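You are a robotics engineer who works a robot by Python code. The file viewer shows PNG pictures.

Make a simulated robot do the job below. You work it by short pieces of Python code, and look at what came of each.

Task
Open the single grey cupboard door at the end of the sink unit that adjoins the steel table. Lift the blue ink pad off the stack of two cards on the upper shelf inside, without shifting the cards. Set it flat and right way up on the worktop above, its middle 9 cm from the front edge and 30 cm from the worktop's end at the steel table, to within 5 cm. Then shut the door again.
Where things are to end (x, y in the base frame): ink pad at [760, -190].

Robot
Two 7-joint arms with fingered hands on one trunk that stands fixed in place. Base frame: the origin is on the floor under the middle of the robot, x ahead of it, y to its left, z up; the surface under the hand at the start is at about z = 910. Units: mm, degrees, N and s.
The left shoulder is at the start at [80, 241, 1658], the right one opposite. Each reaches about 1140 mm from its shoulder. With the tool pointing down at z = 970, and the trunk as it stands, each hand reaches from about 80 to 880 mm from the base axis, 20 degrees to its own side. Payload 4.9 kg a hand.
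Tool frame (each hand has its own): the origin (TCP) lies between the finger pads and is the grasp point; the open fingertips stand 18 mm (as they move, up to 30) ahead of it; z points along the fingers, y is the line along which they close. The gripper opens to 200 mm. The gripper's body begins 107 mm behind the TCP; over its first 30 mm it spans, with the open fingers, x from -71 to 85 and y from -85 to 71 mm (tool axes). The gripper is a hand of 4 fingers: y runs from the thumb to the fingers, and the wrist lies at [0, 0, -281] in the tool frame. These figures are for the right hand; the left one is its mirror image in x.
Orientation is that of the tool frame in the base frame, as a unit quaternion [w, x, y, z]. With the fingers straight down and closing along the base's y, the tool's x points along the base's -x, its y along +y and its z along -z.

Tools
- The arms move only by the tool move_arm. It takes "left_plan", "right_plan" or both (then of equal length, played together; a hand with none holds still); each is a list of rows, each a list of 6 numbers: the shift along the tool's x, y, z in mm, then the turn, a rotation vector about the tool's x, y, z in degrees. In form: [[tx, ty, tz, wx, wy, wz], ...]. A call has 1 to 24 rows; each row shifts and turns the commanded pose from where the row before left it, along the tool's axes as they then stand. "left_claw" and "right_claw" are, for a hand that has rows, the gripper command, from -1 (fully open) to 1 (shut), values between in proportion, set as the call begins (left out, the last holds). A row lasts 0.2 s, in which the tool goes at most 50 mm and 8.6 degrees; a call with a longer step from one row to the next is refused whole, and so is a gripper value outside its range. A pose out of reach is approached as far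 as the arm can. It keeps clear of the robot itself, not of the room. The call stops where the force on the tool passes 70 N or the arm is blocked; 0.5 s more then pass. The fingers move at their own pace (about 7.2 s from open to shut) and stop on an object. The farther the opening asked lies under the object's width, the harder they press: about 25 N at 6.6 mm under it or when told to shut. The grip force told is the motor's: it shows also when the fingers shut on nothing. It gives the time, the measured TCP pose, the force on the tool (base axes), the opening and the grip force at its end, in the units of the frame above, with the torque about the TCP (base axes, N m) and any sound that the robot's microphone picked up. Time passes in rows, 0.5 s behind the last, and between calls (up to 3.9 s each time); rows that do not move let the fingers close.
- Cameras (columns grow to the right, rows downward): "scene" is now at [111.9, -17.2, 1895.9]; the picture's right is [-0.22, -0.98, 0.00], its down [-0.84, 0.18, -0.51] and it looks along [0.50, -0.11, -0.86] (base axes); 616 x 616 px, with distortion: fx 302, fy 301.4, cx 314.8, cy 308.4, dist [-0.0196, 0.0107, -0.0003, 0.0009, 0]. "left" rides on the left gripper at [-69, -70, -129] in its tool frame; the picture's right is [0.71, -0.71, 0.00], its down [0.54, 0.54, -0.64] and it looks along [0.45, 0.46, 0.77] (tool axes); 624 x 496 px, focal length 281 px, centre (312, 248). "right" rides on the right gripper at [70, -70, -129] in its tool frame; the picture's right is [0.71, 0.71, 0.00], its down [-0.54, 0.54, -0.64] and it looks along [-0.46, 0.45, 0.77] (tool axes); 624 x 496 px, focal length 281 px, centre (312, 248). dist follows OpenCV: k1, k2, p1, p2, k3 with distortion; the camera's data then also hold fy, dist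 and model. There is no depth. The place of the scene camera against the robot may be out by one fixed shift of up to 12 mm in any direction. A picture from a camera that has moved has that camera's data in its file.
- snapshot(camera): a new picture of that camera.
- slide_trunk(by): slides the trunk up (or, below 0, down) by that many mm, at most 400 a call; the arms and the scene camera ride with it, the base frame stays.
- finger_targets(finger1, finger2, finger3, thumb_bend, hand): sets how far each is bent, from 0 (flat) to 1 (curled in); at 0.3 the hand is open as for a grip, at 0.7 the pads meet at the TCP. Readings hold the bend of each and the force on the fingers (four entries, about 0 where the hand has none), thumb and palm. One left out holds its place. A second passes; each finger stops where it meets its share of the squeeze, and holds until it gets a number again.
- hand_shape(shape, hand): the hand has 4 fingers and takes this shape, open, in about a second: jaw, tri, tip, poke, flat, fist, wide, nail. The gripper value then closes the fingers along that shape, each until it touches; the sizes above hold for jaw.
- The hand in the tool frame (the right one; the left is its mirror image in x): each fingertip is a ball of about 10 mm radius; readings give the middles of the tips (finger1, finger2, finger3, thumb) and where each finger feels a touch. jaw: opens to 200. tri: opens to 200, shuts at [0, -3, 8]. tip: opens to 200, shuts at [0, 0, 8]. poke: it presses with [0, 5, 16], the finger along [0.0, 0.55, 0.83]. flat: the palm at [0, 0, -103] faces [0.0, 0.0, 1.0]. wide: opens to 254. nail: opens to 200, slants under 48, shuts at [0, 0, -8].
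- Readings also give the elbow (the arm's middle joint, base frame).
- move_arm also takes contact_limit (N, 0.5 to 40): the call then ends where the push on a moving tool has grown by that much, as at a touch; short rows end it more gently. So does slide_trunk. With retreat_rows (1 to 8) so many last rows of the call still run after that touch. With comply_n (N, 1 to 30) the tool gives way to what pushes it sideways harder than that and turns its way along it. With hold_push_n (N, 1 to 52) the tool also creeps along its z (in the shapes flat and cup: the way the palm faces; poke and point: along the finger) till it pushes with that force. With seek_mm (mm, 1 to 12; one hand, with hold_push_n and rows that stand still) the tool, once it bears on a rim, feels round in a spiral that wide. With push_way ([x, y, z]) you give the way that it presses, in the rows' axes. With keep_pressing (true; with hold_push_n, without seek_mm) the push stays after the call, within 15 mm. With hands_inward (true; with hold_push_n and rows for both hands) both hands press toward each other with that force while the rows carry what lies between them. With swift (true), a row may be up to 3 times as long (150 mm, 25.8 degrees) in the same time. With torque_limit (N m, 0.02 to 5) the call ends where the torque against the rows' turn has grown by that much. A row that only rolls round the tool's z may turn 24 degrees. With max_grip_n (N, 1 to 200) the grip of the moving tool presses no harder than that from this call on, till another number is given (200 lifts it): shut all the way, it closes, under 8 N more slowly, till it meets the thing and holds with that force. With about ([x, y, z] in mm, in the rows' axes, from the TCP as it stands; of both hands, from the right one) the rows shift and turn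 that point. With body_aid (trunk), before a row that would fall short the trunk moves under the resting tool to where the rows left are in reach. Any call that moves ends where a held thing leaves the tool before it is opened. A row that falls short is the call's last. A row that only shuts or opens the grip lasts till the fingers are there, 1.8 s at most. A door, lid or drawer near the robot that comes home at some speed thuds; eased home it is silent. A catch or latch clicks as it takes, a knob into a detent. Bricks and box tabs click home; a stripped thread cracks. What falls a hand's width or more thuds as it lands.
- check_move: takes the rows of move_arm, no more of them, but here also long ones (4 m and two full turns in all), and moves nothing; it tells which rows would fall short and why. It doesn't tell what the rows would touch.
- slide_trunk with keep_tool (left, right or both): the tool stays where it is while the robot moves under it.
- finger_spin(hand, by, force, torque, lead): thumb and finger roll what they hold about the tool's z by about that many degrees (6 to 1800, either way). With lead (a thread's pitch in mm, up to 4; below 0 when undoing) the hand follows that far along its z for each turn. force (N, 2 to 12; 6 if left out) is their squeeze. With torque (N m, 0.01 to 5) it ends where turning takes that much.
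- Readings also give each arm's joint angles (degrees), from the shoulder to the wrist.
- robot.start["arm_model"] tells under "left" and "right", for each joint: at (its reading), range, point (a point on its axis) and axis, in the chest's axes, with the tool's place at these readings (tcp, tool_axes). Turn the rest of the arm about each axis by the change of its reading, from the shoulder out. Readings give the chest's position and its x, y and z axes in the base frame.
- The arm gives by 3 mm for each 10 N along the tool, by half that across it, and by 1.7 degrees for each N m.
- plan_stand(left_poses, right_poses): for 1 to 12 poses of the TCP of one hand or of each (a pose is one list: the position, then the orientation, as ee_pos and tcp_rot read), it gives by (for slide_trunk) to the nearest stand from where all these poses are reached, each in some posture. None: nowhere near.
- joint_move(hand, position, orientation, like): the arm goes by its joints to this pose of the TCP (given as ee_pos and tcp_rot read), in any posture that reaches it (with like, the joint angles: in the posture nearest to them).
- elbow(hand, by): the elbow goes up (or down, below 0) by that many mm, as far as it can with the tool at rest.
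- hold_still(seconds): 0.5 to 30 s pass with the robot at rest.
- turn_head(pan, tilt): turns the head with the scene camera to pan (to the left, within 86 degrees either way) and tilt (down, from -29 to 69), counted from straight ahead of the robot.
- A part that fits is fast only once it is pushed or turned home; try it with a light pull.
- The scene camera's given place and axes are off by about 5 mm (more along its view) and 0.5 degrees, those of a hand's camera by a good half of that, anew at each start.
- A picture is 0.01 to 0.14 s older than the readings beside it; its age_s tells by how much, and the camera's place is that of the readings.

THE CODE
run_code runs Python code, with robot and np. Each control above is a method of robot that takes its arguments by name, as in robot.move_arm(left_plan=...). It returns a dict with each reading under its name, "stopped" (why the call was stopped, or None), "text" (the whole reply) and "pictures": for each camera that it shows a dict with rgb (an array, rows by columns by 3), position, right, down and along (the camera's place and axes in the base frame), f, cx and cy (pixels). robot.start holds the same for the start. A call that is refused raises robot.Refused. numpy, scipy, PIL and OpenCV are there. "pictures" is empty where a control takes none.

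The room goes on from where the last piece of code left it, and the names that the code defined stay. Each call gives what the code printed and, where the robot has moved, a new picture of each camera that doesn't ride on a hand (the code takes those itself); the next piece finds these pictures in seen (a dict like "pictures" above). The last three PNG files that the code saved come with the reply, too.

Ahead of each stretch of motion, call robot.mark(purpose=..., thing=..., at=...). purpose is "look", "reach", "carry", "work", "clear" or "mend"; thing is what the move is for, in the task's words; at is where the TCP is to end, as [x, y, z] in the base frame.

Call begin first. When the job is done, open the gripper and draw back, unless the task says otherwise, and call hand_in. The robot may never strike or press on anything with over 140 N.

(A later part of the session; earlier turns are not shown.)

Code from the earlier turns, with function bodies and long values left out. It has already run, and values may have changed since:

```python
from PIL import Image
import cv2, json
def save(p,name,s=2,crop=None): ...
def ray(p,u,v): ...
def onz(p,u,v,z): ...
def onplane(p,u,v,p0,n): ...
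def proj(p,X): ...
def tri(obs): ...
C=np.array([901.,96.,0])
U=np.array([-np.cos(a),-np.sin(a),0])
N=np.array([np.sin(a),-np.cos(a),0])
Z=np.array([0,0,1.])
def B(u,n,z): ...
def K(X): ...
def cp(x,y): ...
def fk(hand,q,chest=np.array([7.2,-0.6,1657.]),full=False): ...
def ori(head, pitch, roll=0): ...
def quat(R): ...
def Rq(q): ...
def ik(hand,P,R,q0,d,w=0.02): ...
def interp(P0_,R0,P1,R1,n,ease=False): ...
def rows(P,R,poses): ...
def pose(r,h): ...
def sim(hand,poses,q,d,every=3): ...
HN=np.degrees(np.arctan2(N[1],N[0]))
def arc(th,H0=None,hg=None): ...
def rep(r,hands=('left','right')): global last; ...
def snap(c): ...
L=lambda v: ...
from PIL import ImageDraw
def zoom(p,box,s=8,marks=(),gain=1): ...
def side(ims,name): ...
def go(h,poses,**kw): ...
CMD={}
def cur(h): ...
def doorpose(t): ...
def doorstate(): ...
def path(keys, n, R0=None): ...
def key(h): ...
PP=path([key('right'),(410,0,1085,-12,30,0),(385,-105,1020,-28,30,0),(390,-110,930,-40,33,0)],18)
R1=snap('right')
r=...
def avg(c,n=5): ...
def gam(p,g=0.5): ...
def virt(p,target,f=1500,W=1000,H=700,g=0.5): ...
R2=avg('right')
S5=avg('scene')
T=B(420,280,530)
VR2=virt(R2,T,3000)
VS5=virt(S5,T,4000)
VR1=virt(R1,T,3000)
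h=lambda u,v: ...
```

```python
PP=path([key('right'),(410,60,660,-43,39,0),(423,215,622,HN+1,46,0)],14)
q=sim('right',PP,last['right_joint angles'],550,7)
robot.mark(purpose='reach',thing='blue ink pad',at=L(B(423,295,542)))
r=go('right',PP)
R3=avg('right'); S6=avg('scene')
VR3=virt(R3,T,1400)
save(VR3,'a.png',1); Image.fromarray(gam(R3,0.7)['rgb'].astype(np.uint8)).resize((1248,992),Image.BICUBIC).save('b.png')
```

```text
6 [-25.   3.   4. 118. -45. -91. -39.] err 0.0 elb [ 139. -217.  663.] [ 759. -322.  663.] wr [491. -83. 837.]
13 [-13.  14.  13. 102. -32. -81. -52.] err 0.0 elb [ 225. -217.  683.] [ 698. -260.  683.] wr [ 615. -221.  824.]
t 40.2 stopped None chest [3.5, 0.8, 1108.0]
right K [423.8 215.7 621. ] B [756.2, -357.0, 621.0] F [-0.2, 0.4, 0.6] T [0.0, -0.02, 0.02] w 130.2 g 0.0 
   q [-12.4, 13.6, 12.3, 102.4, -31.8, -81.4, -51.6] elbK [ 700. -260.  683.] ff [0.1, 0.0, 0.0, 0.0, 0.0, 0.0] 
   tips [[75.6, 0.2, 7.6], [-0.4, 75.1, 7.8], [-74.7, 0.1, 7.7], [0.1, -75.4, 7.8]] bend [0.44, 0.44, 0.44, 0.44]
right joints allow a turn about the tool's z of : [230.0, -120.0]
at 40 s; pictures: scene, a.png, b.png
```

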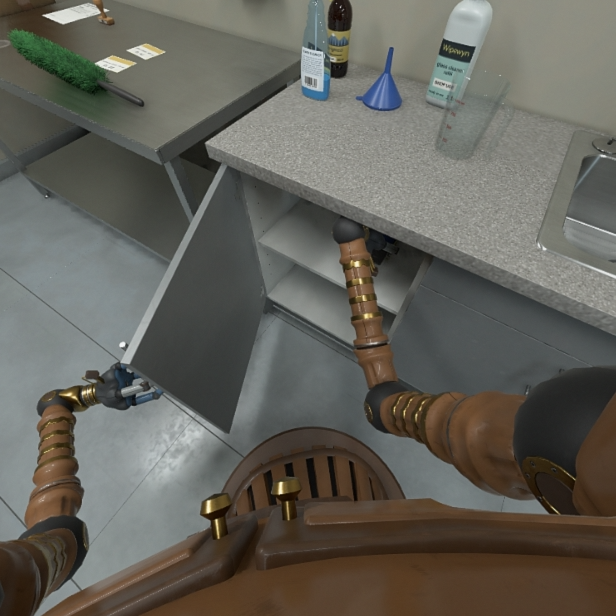

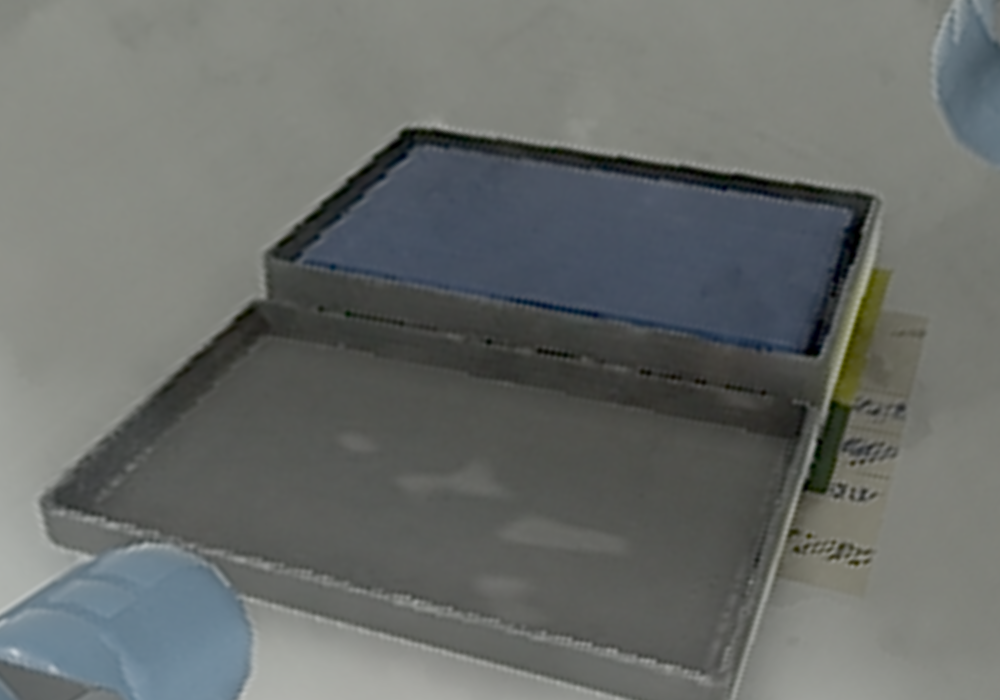

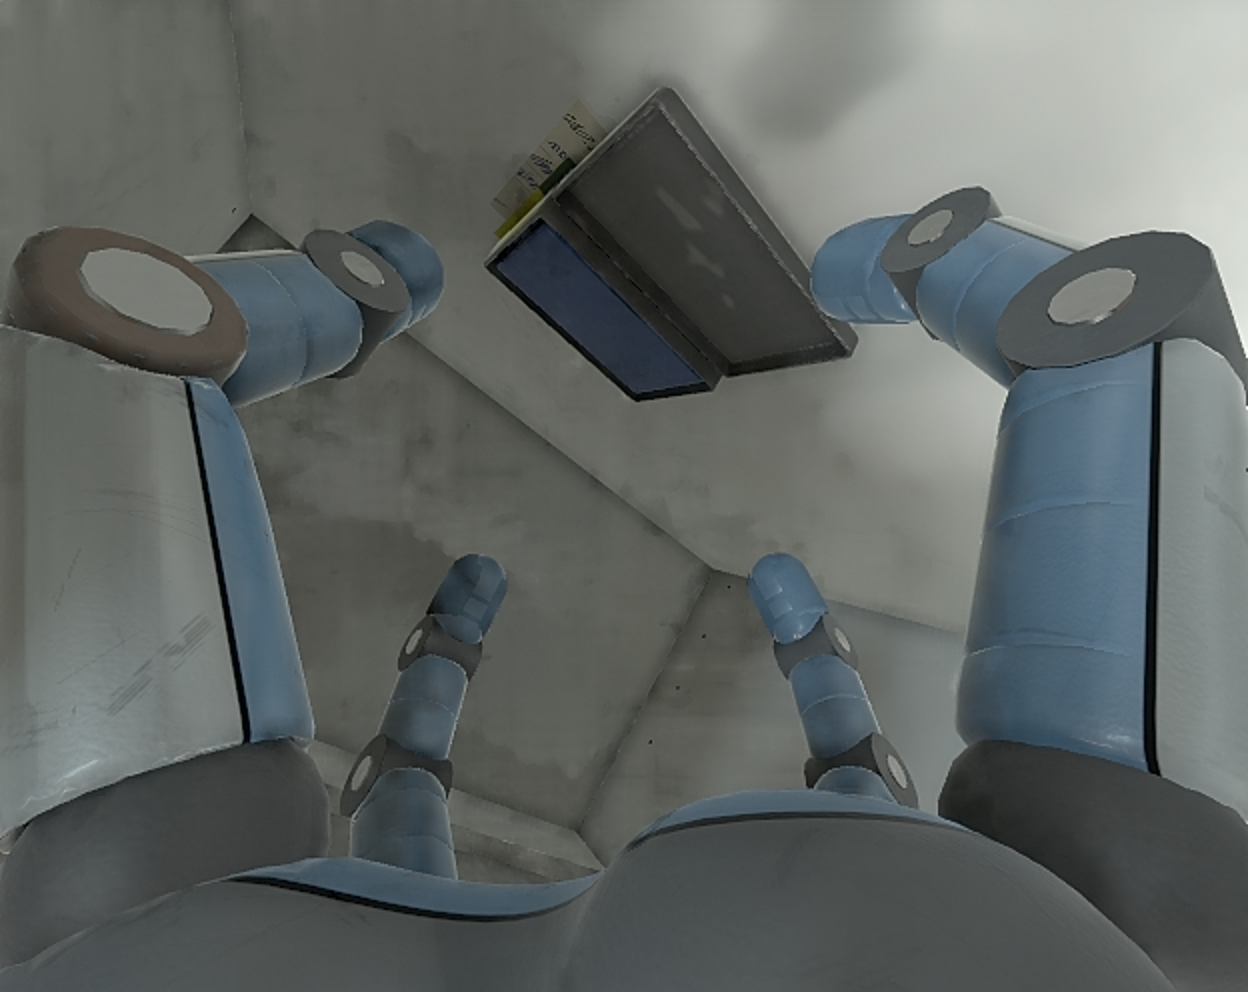

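```python
P,R=pose(last,'right')
def circ(p,X,rad=10):
    d=X-p['position']; d/=np.linalg.norm(d); a=np.cross(d,Z); a/=np.linalg.norm(a); b=np.cross(d,a)
    return [proj(p,X+rad*(a*np.cos(t)+b*np.sin(t))) for t in np.linspace(0,6.28,24)]
mk=sum([circ(R3,P+R@np.array(t)) for t in last['right_fingertips']],[])
zoom(gam(R3,0.7),(160,90,470,330),4,mk).save('a.png')
obs={'BL':[(VR2,288,197),(VR1,328,122),(VR3,405,127)],'FL':[(VR2,231,287),(VR1,286,300),(VR3,263,255)],'BR':[(VR2,802,205),(VR3,880,195)],'FR':[(VR2,803,300),(VR3,832,362)],
'lFL':[(VR2,151,444),(VR3,38,503)],'lFR':[(VR2,805,462),(VR3,733,688)],'lFLb':[(VR2,156,487),(VR3,50,543)],'lBL':[(VR2,225,330),(VR3,253,299)],
'cardBR':[(VR2,878,312),(VR3,927,316)],'cardFR':[(VR2,886,456),(VR3,864,598)],'yel':[(VR2,828,284),(VR3,893,270)]}
for k,o in obs.items():
    X,e=tri(o); print(k,K(X),np.round(e,1))
```

```text
BL [369.441 353.063 539.227] [1.4 1.4 1.1]
FL [370.823 281.302 539.956] [1.5 1.  0.6]
BR [476.678 346.382 541.882] [1.3 1.3]
FR [477.304 280.054 540.725] [1.6 1.6]
lFL [369.481 211.112 532.307] [1.1 1.1]
lFR [477.551 206.541 534.956] [1.3 1.3]
lFLb [370.162 211.014 524.792] [1.2 1.2]
lBL [368.903 279.523 531.775] [0.9 0.9]
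cardBR [491.307 329.131 525.04 ] [0.2 0.2]
cardFR [491.02  241.388 524.706] [0.5 0.5]
yel [482.071 345.216 525.854] [0.9 0.9]
at 40 s; pictures: a.png
```

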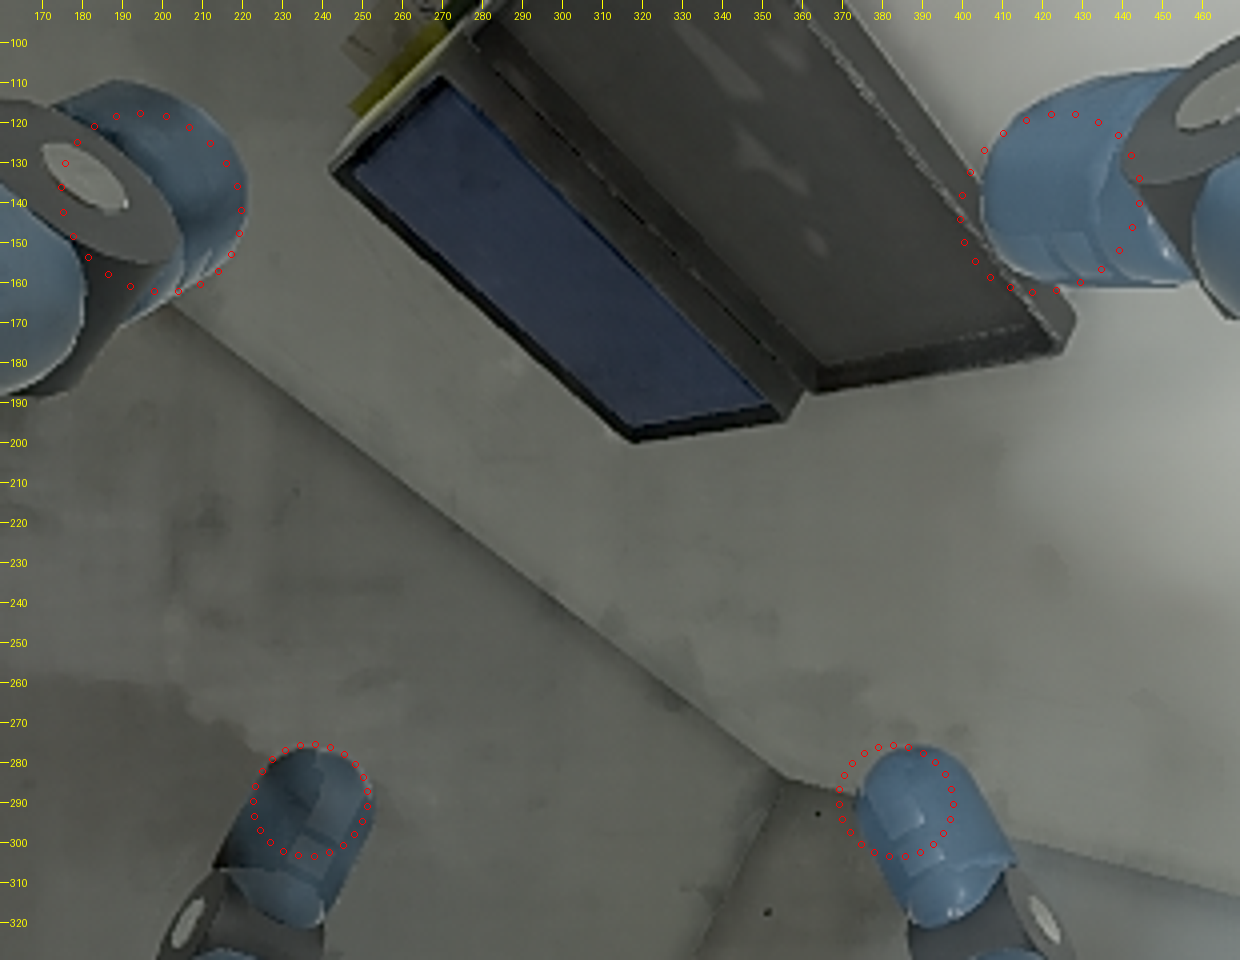

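```python
r=robot.finger_targets(finger1=1.0,hand='right'); rep(r,('right',))
R4=avg('right',3)
def show(p,name,g=0.7): Image.fromarray(gam(p,g)['rgb'].astype(np.uint8)).resize((p['rgb'].shape[1]*2,p['rgb'].shape[0]*2),Image.BICUBIC).save(name)
show(R4,'a.png')
```

```text
t 42.2 stopped None chest [3.5, 0.8, 1108.0]
right K [423.1 217.3 620.3] B [757.8, -357.6, 620.3] F [-0.7, 0.3, 0.5] T [0.03, -0.01, 0.03] w 64.4 g 0.0 
   q [-12.3, 13.7, 12.3, 102.2, -31.7, -81.2, -51.6] elbK [ 699. -260.  683.] ff [0.0, 0.1, 0.0, 0.1, 0.0, 0.0] 
   tips [[3.3, 0.4, -17.1], [-0.4, 75.1, 7.8], [-74.7, 0.1, 7.7], [0.1, -75.4, 7.8]] bend [0.79, 0.44, 0.44, 0.44]
left_mean force : [0.18, -0.04, -0.02]
right_mean force : [-0.03, 0.04, 0.08]
at 42 s; pictures: scene, a.png
```

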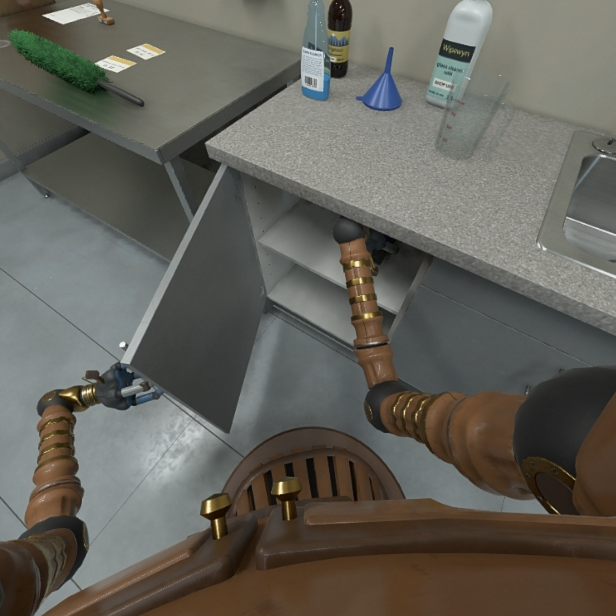

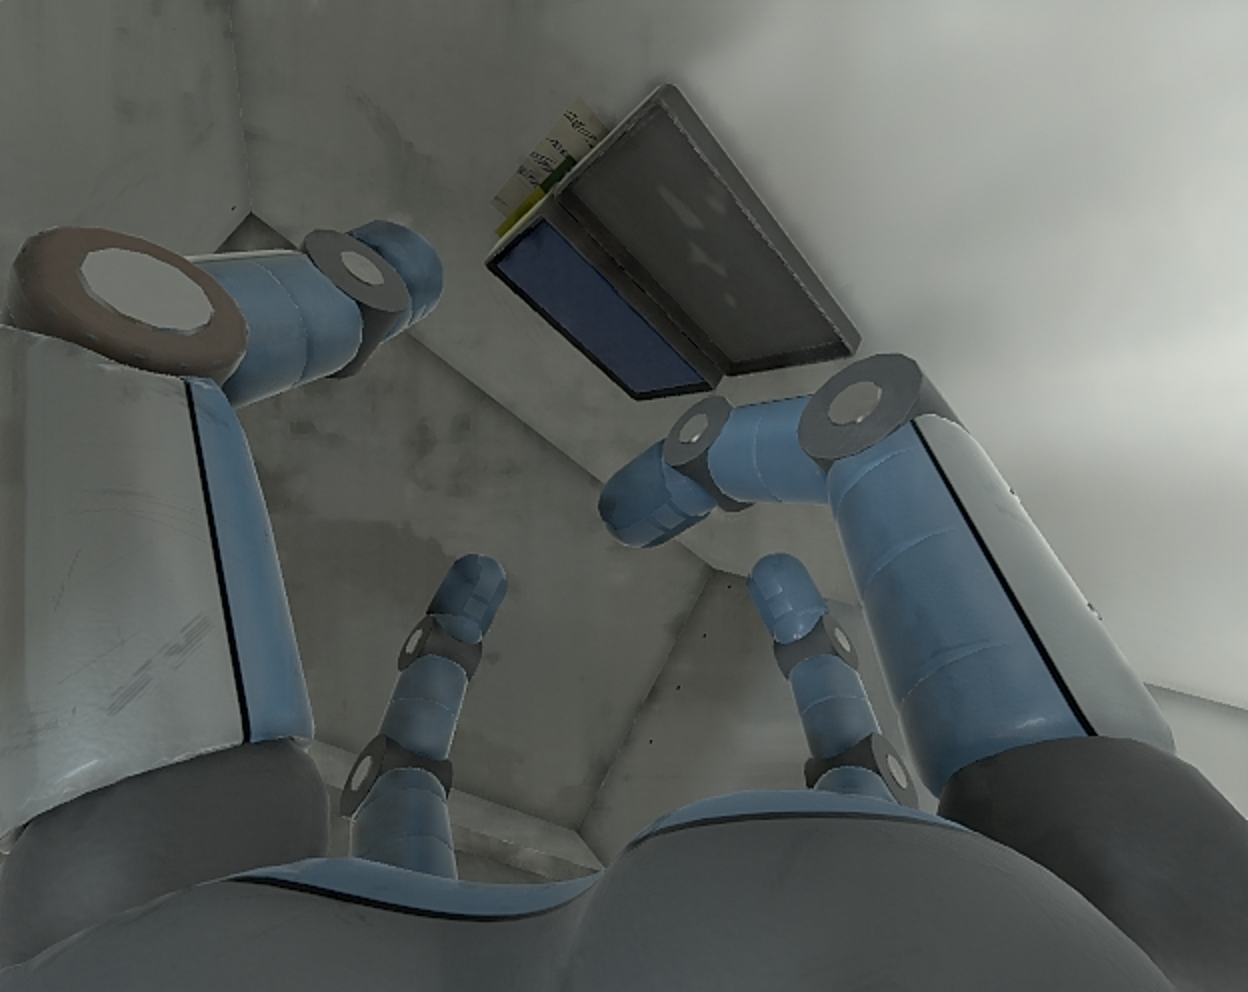

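```python
r=robot.snapshot(camera='right'); print(r.get('right_fingertips'),r.get('right_bend'),r.get('right_ee_pos'),r.get('clock'))
R4=avg('right',3); show(R4,'a.png')
TC=dict(position=np.array([70,-70,-129.]),right=np.array([.7071,.7071,0]),down=np.array([-.541,.541,-.6434]),along=np.array([-.455,.455,.7655]),f=281.1,cx=312,cy=248)
for uv in [(855,403),(693,428)]:
    X=onplane(TC,uv[0]/2-4,uv[1]/2-.5,[0,-12,0],np.array([0,1.,0])); print(X,[( (8-X[2])*np.sin(np.radians(p))-X[0]*np.cos(np.radians(p))).round(1) for p in (46,52,58)])
```

```text
None None None None
[ 62.441 -12.    -50.493] [np.float64(-1.3), np.float64(7.7), np.float64(16.5)]
[ 31.126 -12.    -23.742] [np.float64(1.2), np.float64(5.9), np.float64(10.4)]
at 42 s; pictures: a.png
```

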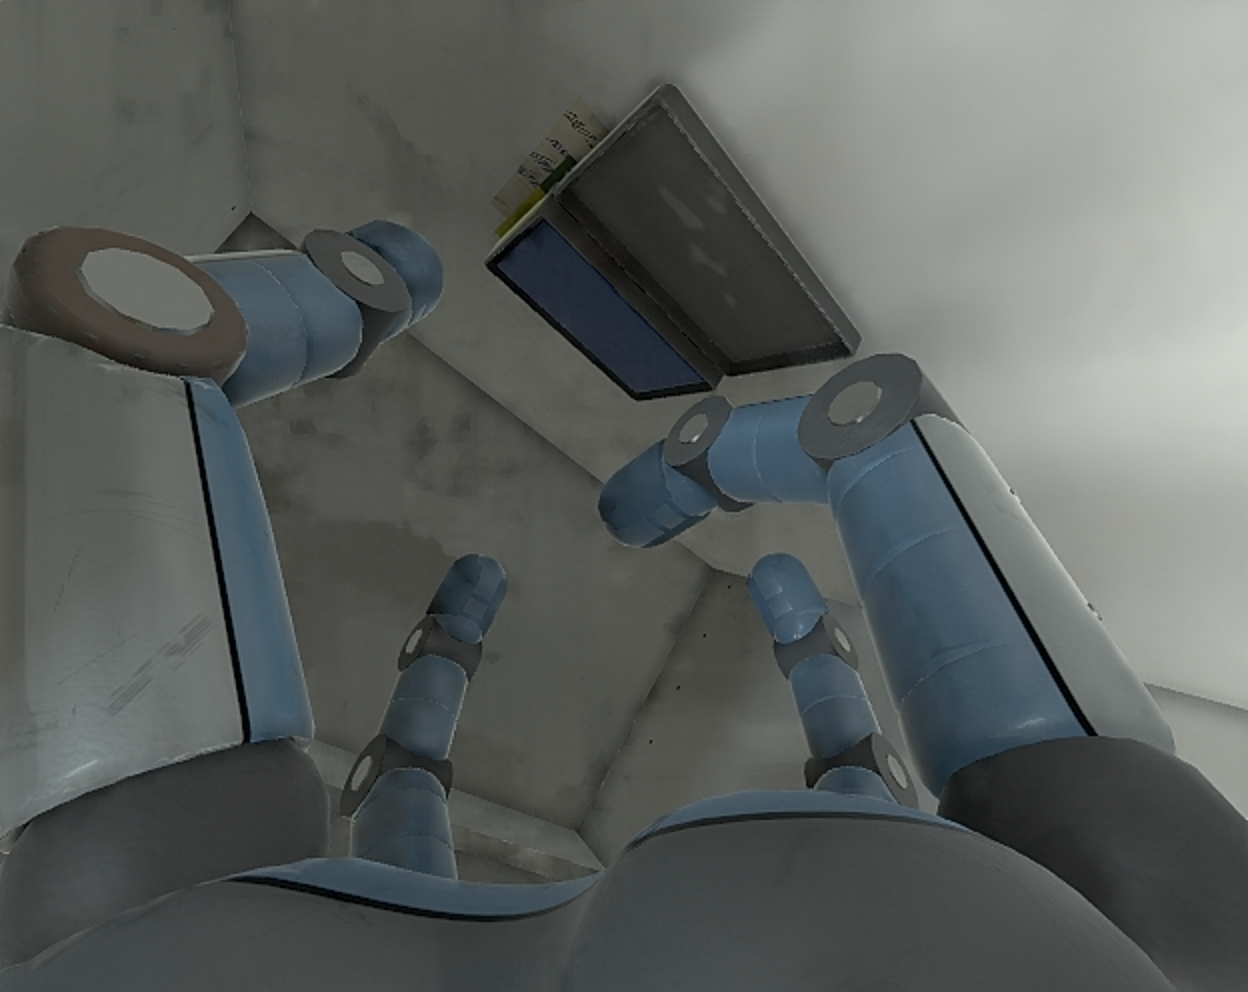

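```python
Tr=B(60,100,850)
A=virt(R2,Tr,1200,700,600); Bv=virt(R3,Tr,1200,700,600)
side([Image.fromarray(A['rgb']),Image.fromarray(Bv['rgb'])],'a.png')
W=B(391.7,-111.9,680.7)-281*ori(-40,33)[:,2]
P,R=pose(last,'right'); W2=P-281*R[:,2]; print(K(W2))
side([zoom(S5,(210,290,300,390),7,circ(S5,W,42)),zoom(S6,(310,190,400,290),7,circ(S6,W2,42))],'b.png')
```

```text
[425.627  21.734 822.09 ]
at 42 s; pictures: a.png, b.png
```

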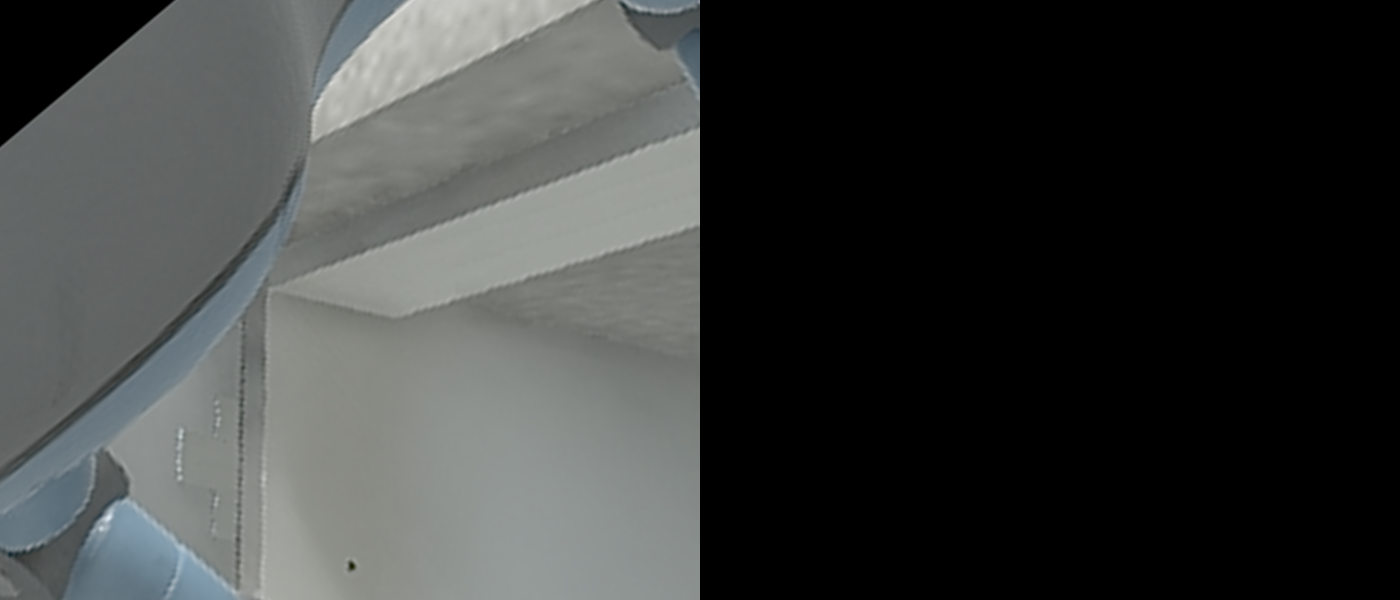

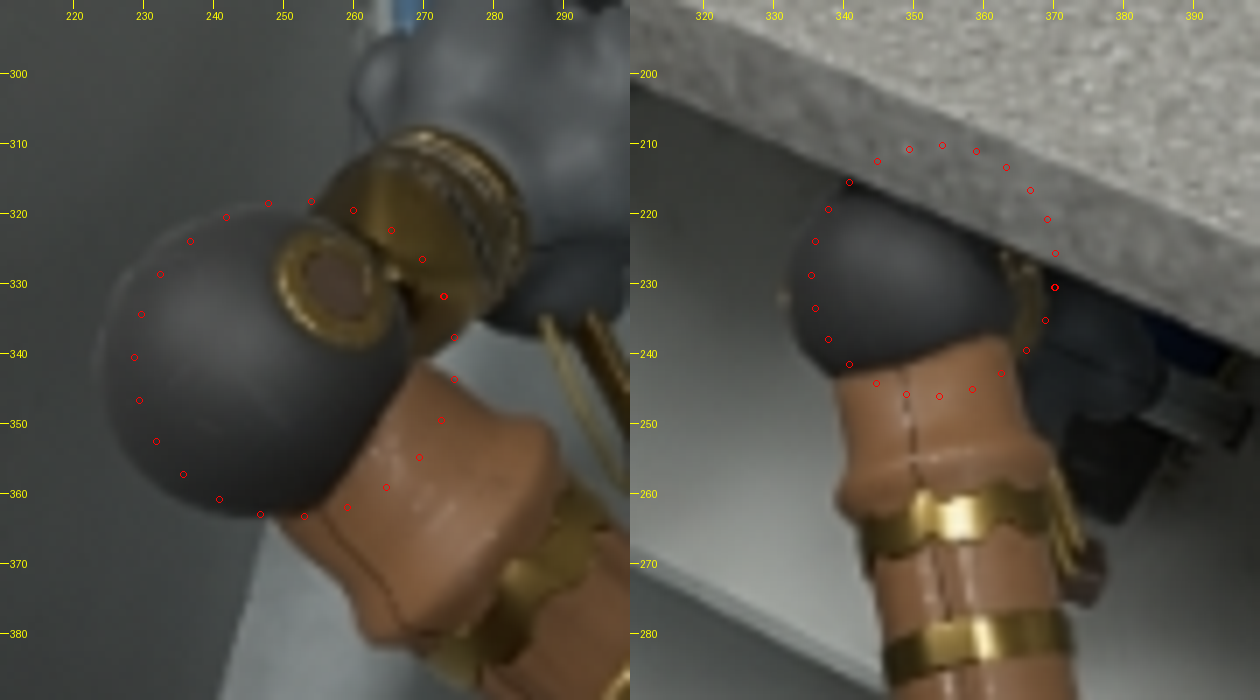

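```python
print([K(onplane(A,*uv,B(46,0,0),U)) for uv in [(268,290),(397,319)]])
CMD.clear()
PP=path([key('right'),(423.5,228,584,HN+0.5,48,0),(424,290,563,HN,54,0)],10)
print([K(p-281*r_[:,2]).round()[1:] for p,r_ in PP])
r=go('right',PP)
R5=avg('right'); show(R5,'a.png'); VR5=virt(R5,B(425,295,535),900); save(VR5,'b.png',1)
```

```text
[array([ 46.   ,  62.518, 850.821]), array([ 46.   , 142.821, 851.236])]
[array([ 24., 815.]), array([ 27., 806.]), array([ 33., 798.]), array([ 41., 792.]), array([ 52., 789.]), array([ 66., 787.]), array([ 82., 786.]), array([ 98., 787.]), array([113., 788.]), array([125., 790.])]
t 44.7 stopped None chest [3.9, 0.6, 1107.5]
right K [425.7 291.2 564.1] B [808.6, -411.4, 564.1] F [-0.2, -1.1, -0.6] T [-0.01, -0.01, -0.01] w 87.7 g 0.1 
   q [-8.2, 22.5, 18.2, 86.0, -26.6, -76.6, -57.0] elbK [ 659. -209.  708.] ff [0.1, 0.0, 0.0, 0.0, 0.0, 0.0] 
   tips [[-24.9, -0.2, -56.4], [-0.4, 75.1, 7.8], [-74.7, 0.1, 7.7], [0.1, -75.4, 7.8]] bend [1.0, 0.44, 0.44, 0.44]
right joints allow a turn about the tool's z of : [360.0, -120.0]
at 45 s; pictures: scene, a.png, b.png
```

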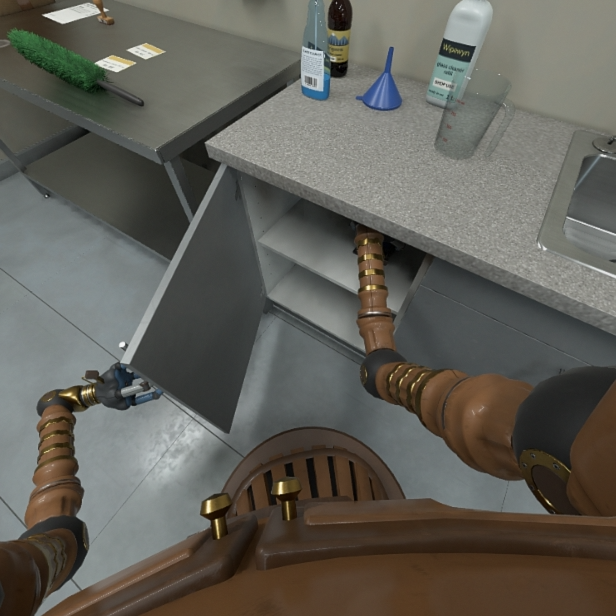

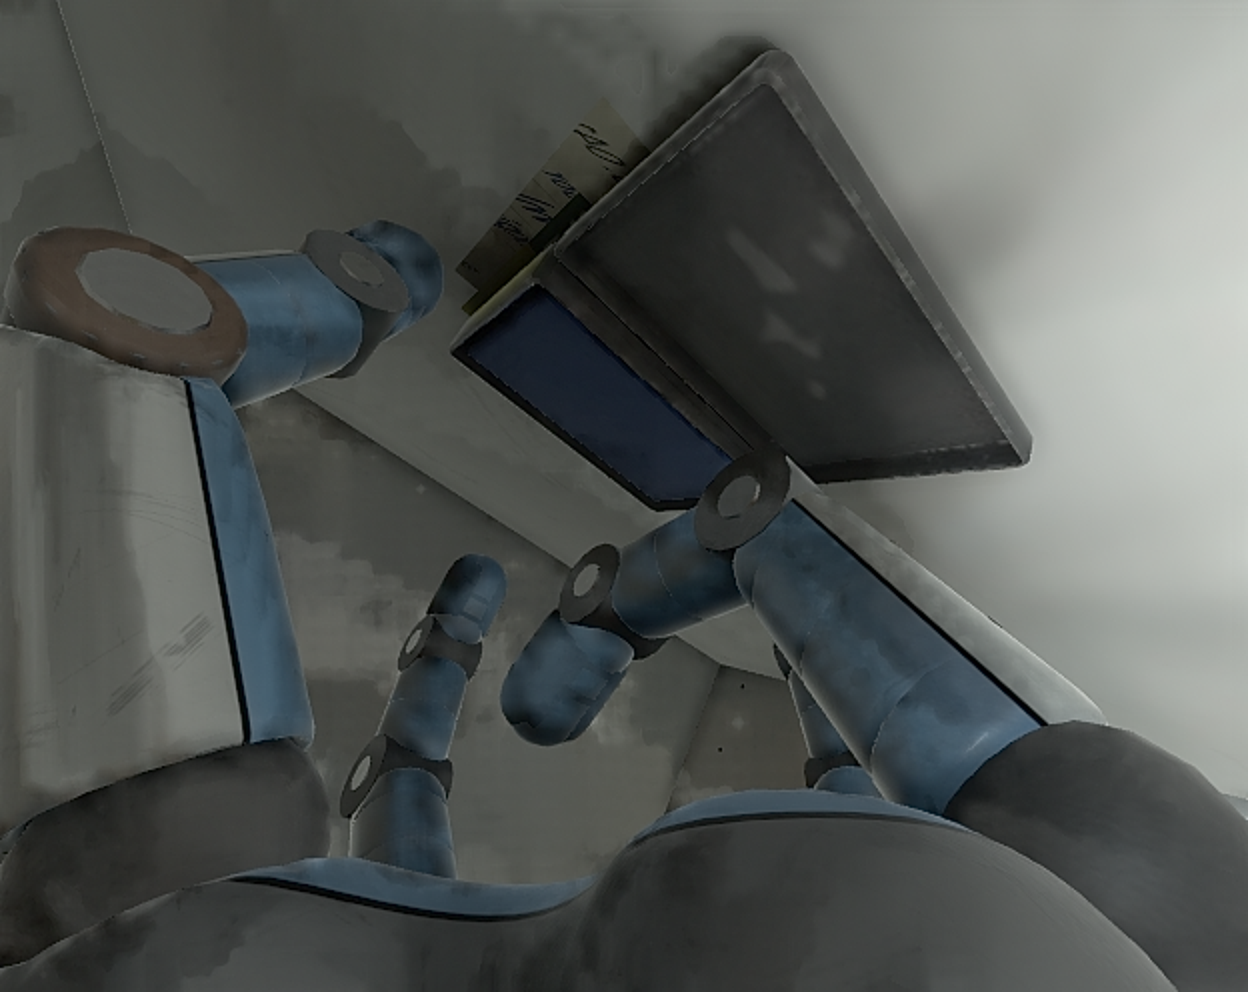

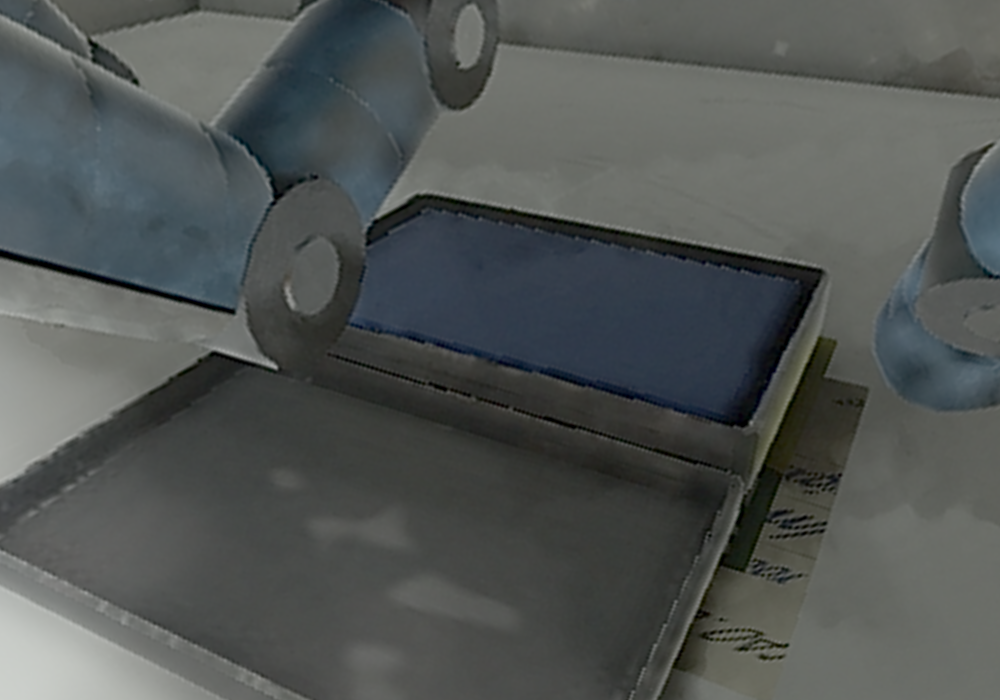

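```python
add={'BL':(VR5,415,194),'BR':(VR5,829,269),'FR':(VR5,757,433),'lBL':(VR5,212,351),'cardBR':(VR5,870,387),'yel':(VR5,838,340),'cardFR':(R5,*h(603,95))}
ob={k:list(v)+([add[k]] if k in add else []) for k,v in obs.items()}
for k,o in ob.items():
    X,e=tri(o); print(k,K(X),np.round(e,1))
P,R=pose(last,'right')
print('tips',[K(P+R@np.array(t)) for t in last['right_fingertips']])
for z in (539,541,543): print(z,[K(onz(*add[k],z)).round(1)[:2] for k in ('BL','BR','FR')])
for z in (523,525,527): print(z,[K(onz(*add[k],z)).round(1)[:2] for k in ('cardBR','cardFR','yel')])
print(key('right'))
```

```text
BL [369.516 352.503 539.32 ] [1.4 1.5 1.  0.5]
FL [370.823 281.302 539.956] [1.5 1.  0.6]
BR [476.947 350.381 540.669] [1.6 1.2 0.8]
FR [477.572 283.173 539.54 ] [2.  1.5 0.8]
lFL [369.481 211.112 532.307] [1.1 1.1]
lFR [477.551 206.541 534.956] [1.3 1.3]
lFLb [370.162 211.014 524.792] [1.2 1.2]
lBL [371.113 272.708 533.846] [1.6 2.3 2. ]
cardBR [491.568 332.719 523.882] [0.4 0.8 0.7]
cardFR [491.268 244.899 523.123] [0.8 1.1 0.8]
yel [482.283 348.648 524.76 ] [1.1 1.  0.7]
tips [array([426.013, 278.254, 624.371]), array([350.523, 295.822, 558.154]), array([425.353, 356.205, 601.741]), array([501.023, 296.034, 557.596])]
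539 [array([369.4, 352.2]), array([477.3, 355. ]), array([478.2, 284.5])]
541 [array([372.3, 347.7]), array([477.7, 350.5]), array([478.6, 281.6])]
543 [array([375.2, 343.2]), array([478.2, 345.9]), array([479. , 278.7])]
523 [array([492. , 335.4]), array([491.7, 245.9]), array([482.5, 353. ])]
525 [array([492.1, 332. ]), array([491.8, 244.2]), array([482.8, 349.2])]
527 [array([492.1, 328.5]), array([491.9, 242.5]), array([483.1, 345.4])]
(np.float64(423.99999999999994), np.float64(289.99999999999994), np.float64(563.0000000000001), np.float64(-44.70000000000001), np.float64(54.00000000000001), np.float64(0.0))
at 45 s; pictures: none, as the robot has not moved
```

```python
Pc,Rc=cur('right')
r=go('right',interp(Pc,Rc,Pc-19.5*Z-0.7*U+0.5*N,Rc,4,True),contact_limit=3,max_grip_n=12)
R6=avg('right'); VR6=virt(R6,B(470,295,535),1100); save(VR6,'b.png',1)
P,R=pose(last,'right')
print('tips',[K(P+R@np.array(t)) for t in last['right_fingertips']])
```

```text
t 46.1 stopped None chest [3.9, 0.6, 1107.5]
right K [424.2 289.7 544.2] B [808.6, -409.3, 544.2] F [0.1, 0.4, 0.4] T [-0.02, -0.04, 0.05] w 87.7 g 0.1 
   q [-8.1, 22.0, 18.0, 83.8, -26.8, -74.3, -55.7] elbK [ 665. -213.  708.] ff [0.0, 0.0, 0.1, 0.1, 0.0, 0.0] 
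   tips [[-24.9, -0.2, -56.4], [-0.4, 75.1, 7.8], [-74.7, 0.1, 7.7], [0.1, -75.4, 7.8]] bend [1.0, 0.44, 0.44, 0.44]
right joints allow a turn about the tool's z of : [360.0, -120.0]
tips [array([424.403, 276.457, 604.402]), array([349.053, 294.614, 538.185]), array([424.018, 354.528, 582.185]), array([499.553, 294.352, 537.815])]
at 46 s; pictures: scene, b.png
```

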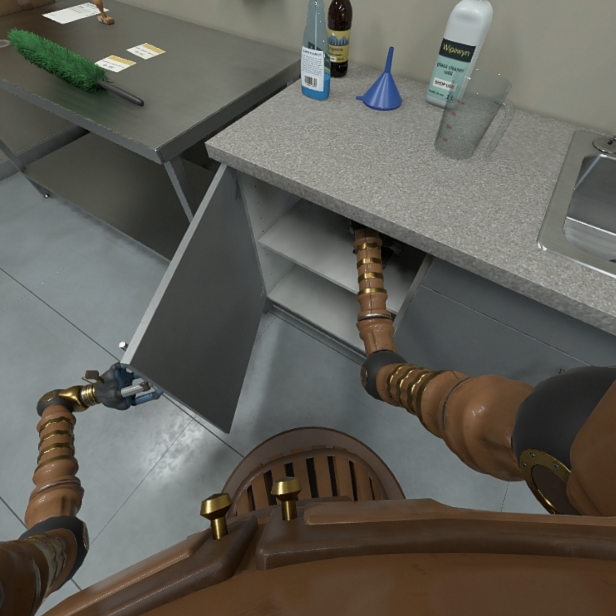

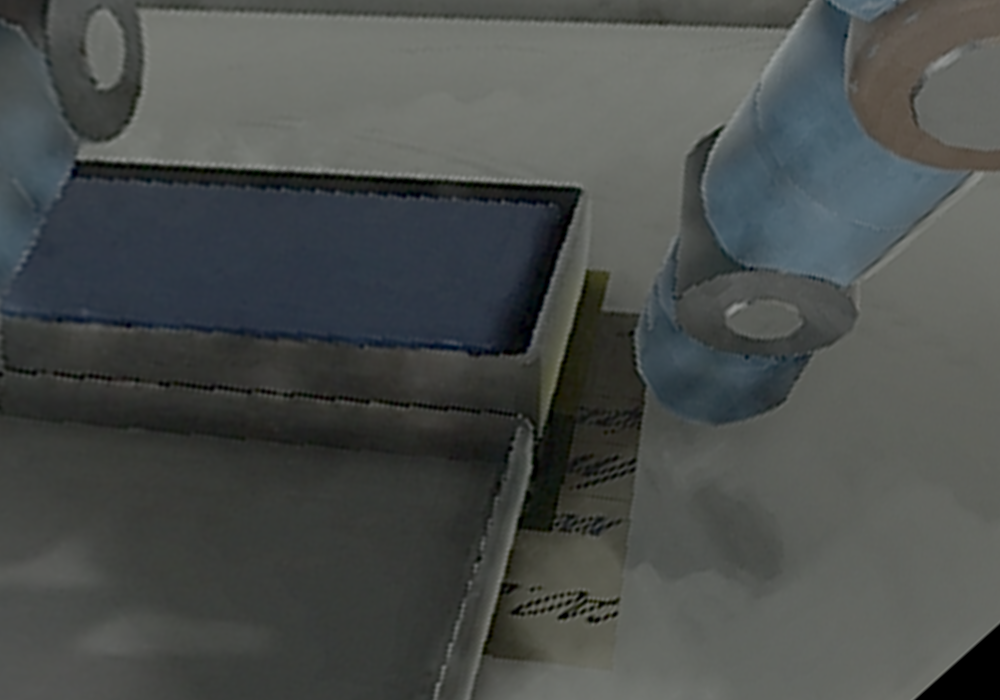

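```python
r=robot.finger_targets(finger2=0.52,thumb_bend=0.52,hand='right'); rep(r,('right',))
R7=avg('right'); VR7=virt(R7,B(470,295,535),1100); save(VR7,'b.png',1)
```

```text
t 47.3 stopped None chest [3.8, 0.6, 1107.5]
right K [424.2 289.7 544.3] B [808.6, -409.3, 544.3] F [-0.3, 0.1, 0.6] T [0.04, -0.07, 0.01] w 73.8 g 7.8 
   q [-8.1, 22.0, 18.0, 83.9, -26.7, -74.2, -55.7] elbK [ 661. -213.  707.] ff [0.0, 7.6, 0.0, 0.0, 8.1, 0.0] 
   tips [[-24.9, -0.2, -56.4], [-0.2, 70.5, 8.9], [-74.7, 0.1, 7.7], [0.1, -53.6, 7.5]] bend [1.0, 0.46, 0.44, 0.53]
left_mean force : [-0.02, 0.18, -0.27]
right_mean force : [-0.12, -0.15, 0.25]
right_touch : [None, [-0.6, 63.0, 8.6], None, [-0.6, -47.3, 8.8]]
at 47 s; pictures: scene, b.png
```

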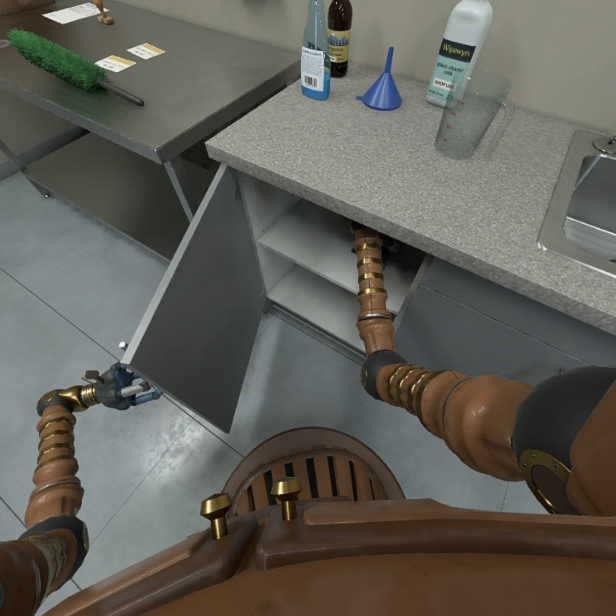

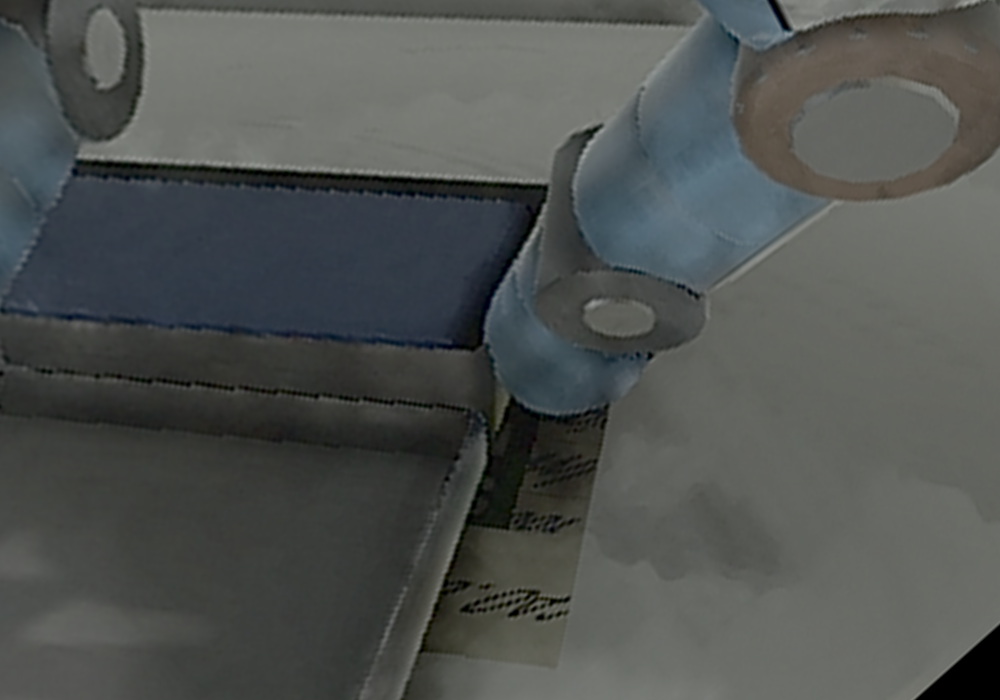

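```python
def ortho(p,z,u0=330,u1=530,n0=190,n1=380,s=4,g=0.5):
    uu,nn=np.meshgrid(np.arange(u0,u1,1/s),np.arange(n1,n0,-1/s)); X=C+uu[...,None]*U+nn[...,None]*N+z*Z
    m=proj(p,X).astype(np.float32); im=cv2.remap(gam(p,g)['rgb'].astype(np.float32),m[0],m[1],cv2.INTER_CUBIC)
    im=Image.fromarray(np.clip(im*1.3,0,255).astype(np.uint8)); d=ImageDraw.Draw(im)
    for u in range(u0,u1,10): d.line([((u-u0)*s,0),((u-u0)*s,8)],fill='yellow'); d.text(((u-u0)*s-8,10),str(u),fill='yellow')
    for n in range(n0,n1,10): d.line([(0,(n1-n)*s),(8,(n1-n)*s)],fill='yellow'); d.text((10,(n1-n)*s-5),str(n),fill='yellow')
    return im
for a_,b_ in [((610,668),(557,667)),((555,530),(510,529))]:
    print(K(onz(VR6,*a_,524.5)),K(onz(VR7,*b_,524.5)))
side([ortho(p,524.5,450,510,230,360,7) for p in (R5,R6,R7)],'a.png')
```

```text
[490.409 245.074 524.5  ] [484.961 244.269 524.5  ]
[481.649 267.98  524.5  ] [476.127 267.223 524.5  ]
at 47 s; pictures: a.png
```

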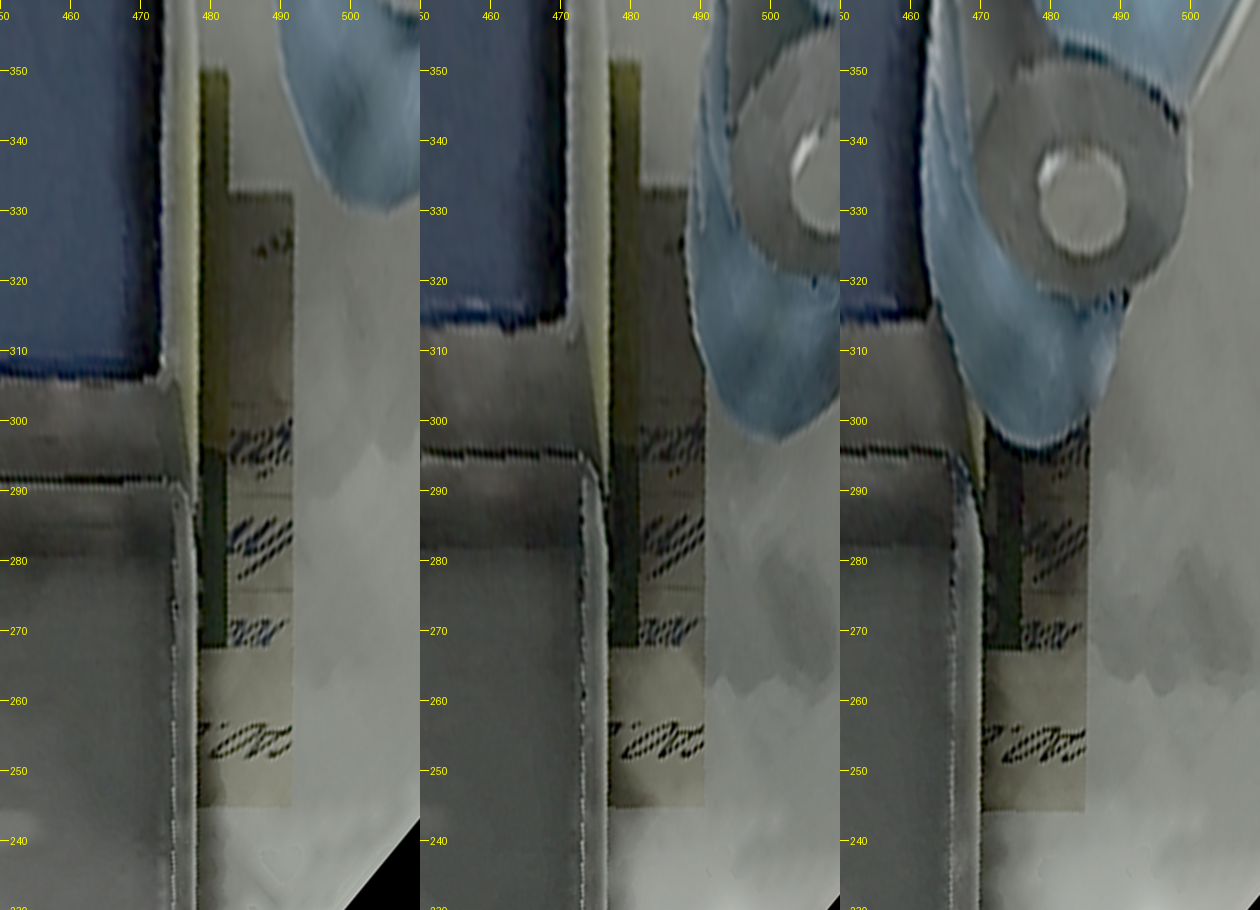

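```python
Pc,Rc=cur('right'); Pt=Pc+5.8*U+0.7*N-0.5*Z
robot.mark(purpose='mend',thing='blue ink pad on the two cards',at=L(Pt))
r=go('right',interp(Pc,Rc,Pt,Rc,3))
R8=avg('right')
side([ortho(p,524.5,450,510,230,360,7) for p in (R6,R7,R8)],'a.png')
```

```text
t 48.4 stopped None chest [3.8, 0.7, 1107.5]
right K [428.9 290.9 543.8] B [806.1, -413.5, 543.8] F [1.0, -0.7, 1.2] T [0.09, -0.05, -0.01] w 72.4 g 7.9 
   q [-7.7, 21.7, 18.2, 84.2, -26.3, -74.1, -56.2] elbK [ 670. -211.  704.] ff [0.0, 8.2, 0.0, 0.1, 7.9, 0.0] 
   tips [[-24.9, -0.2, -56.4], [-0.9, 72.5, 8.6], [-74.7, 0.1, 7.7], [0.2, -53.6, 7.1]] bend [1.0, 0.45, 0.44, 0.52]
right_touch : [None, [-1.0, 63.0, 8.9], None, [0.2, -45.8, 8.5]]
right joints allow a turn about the tool's z of : [360.0, -120.0]
at 48 s; pictures: scene, a.png
```

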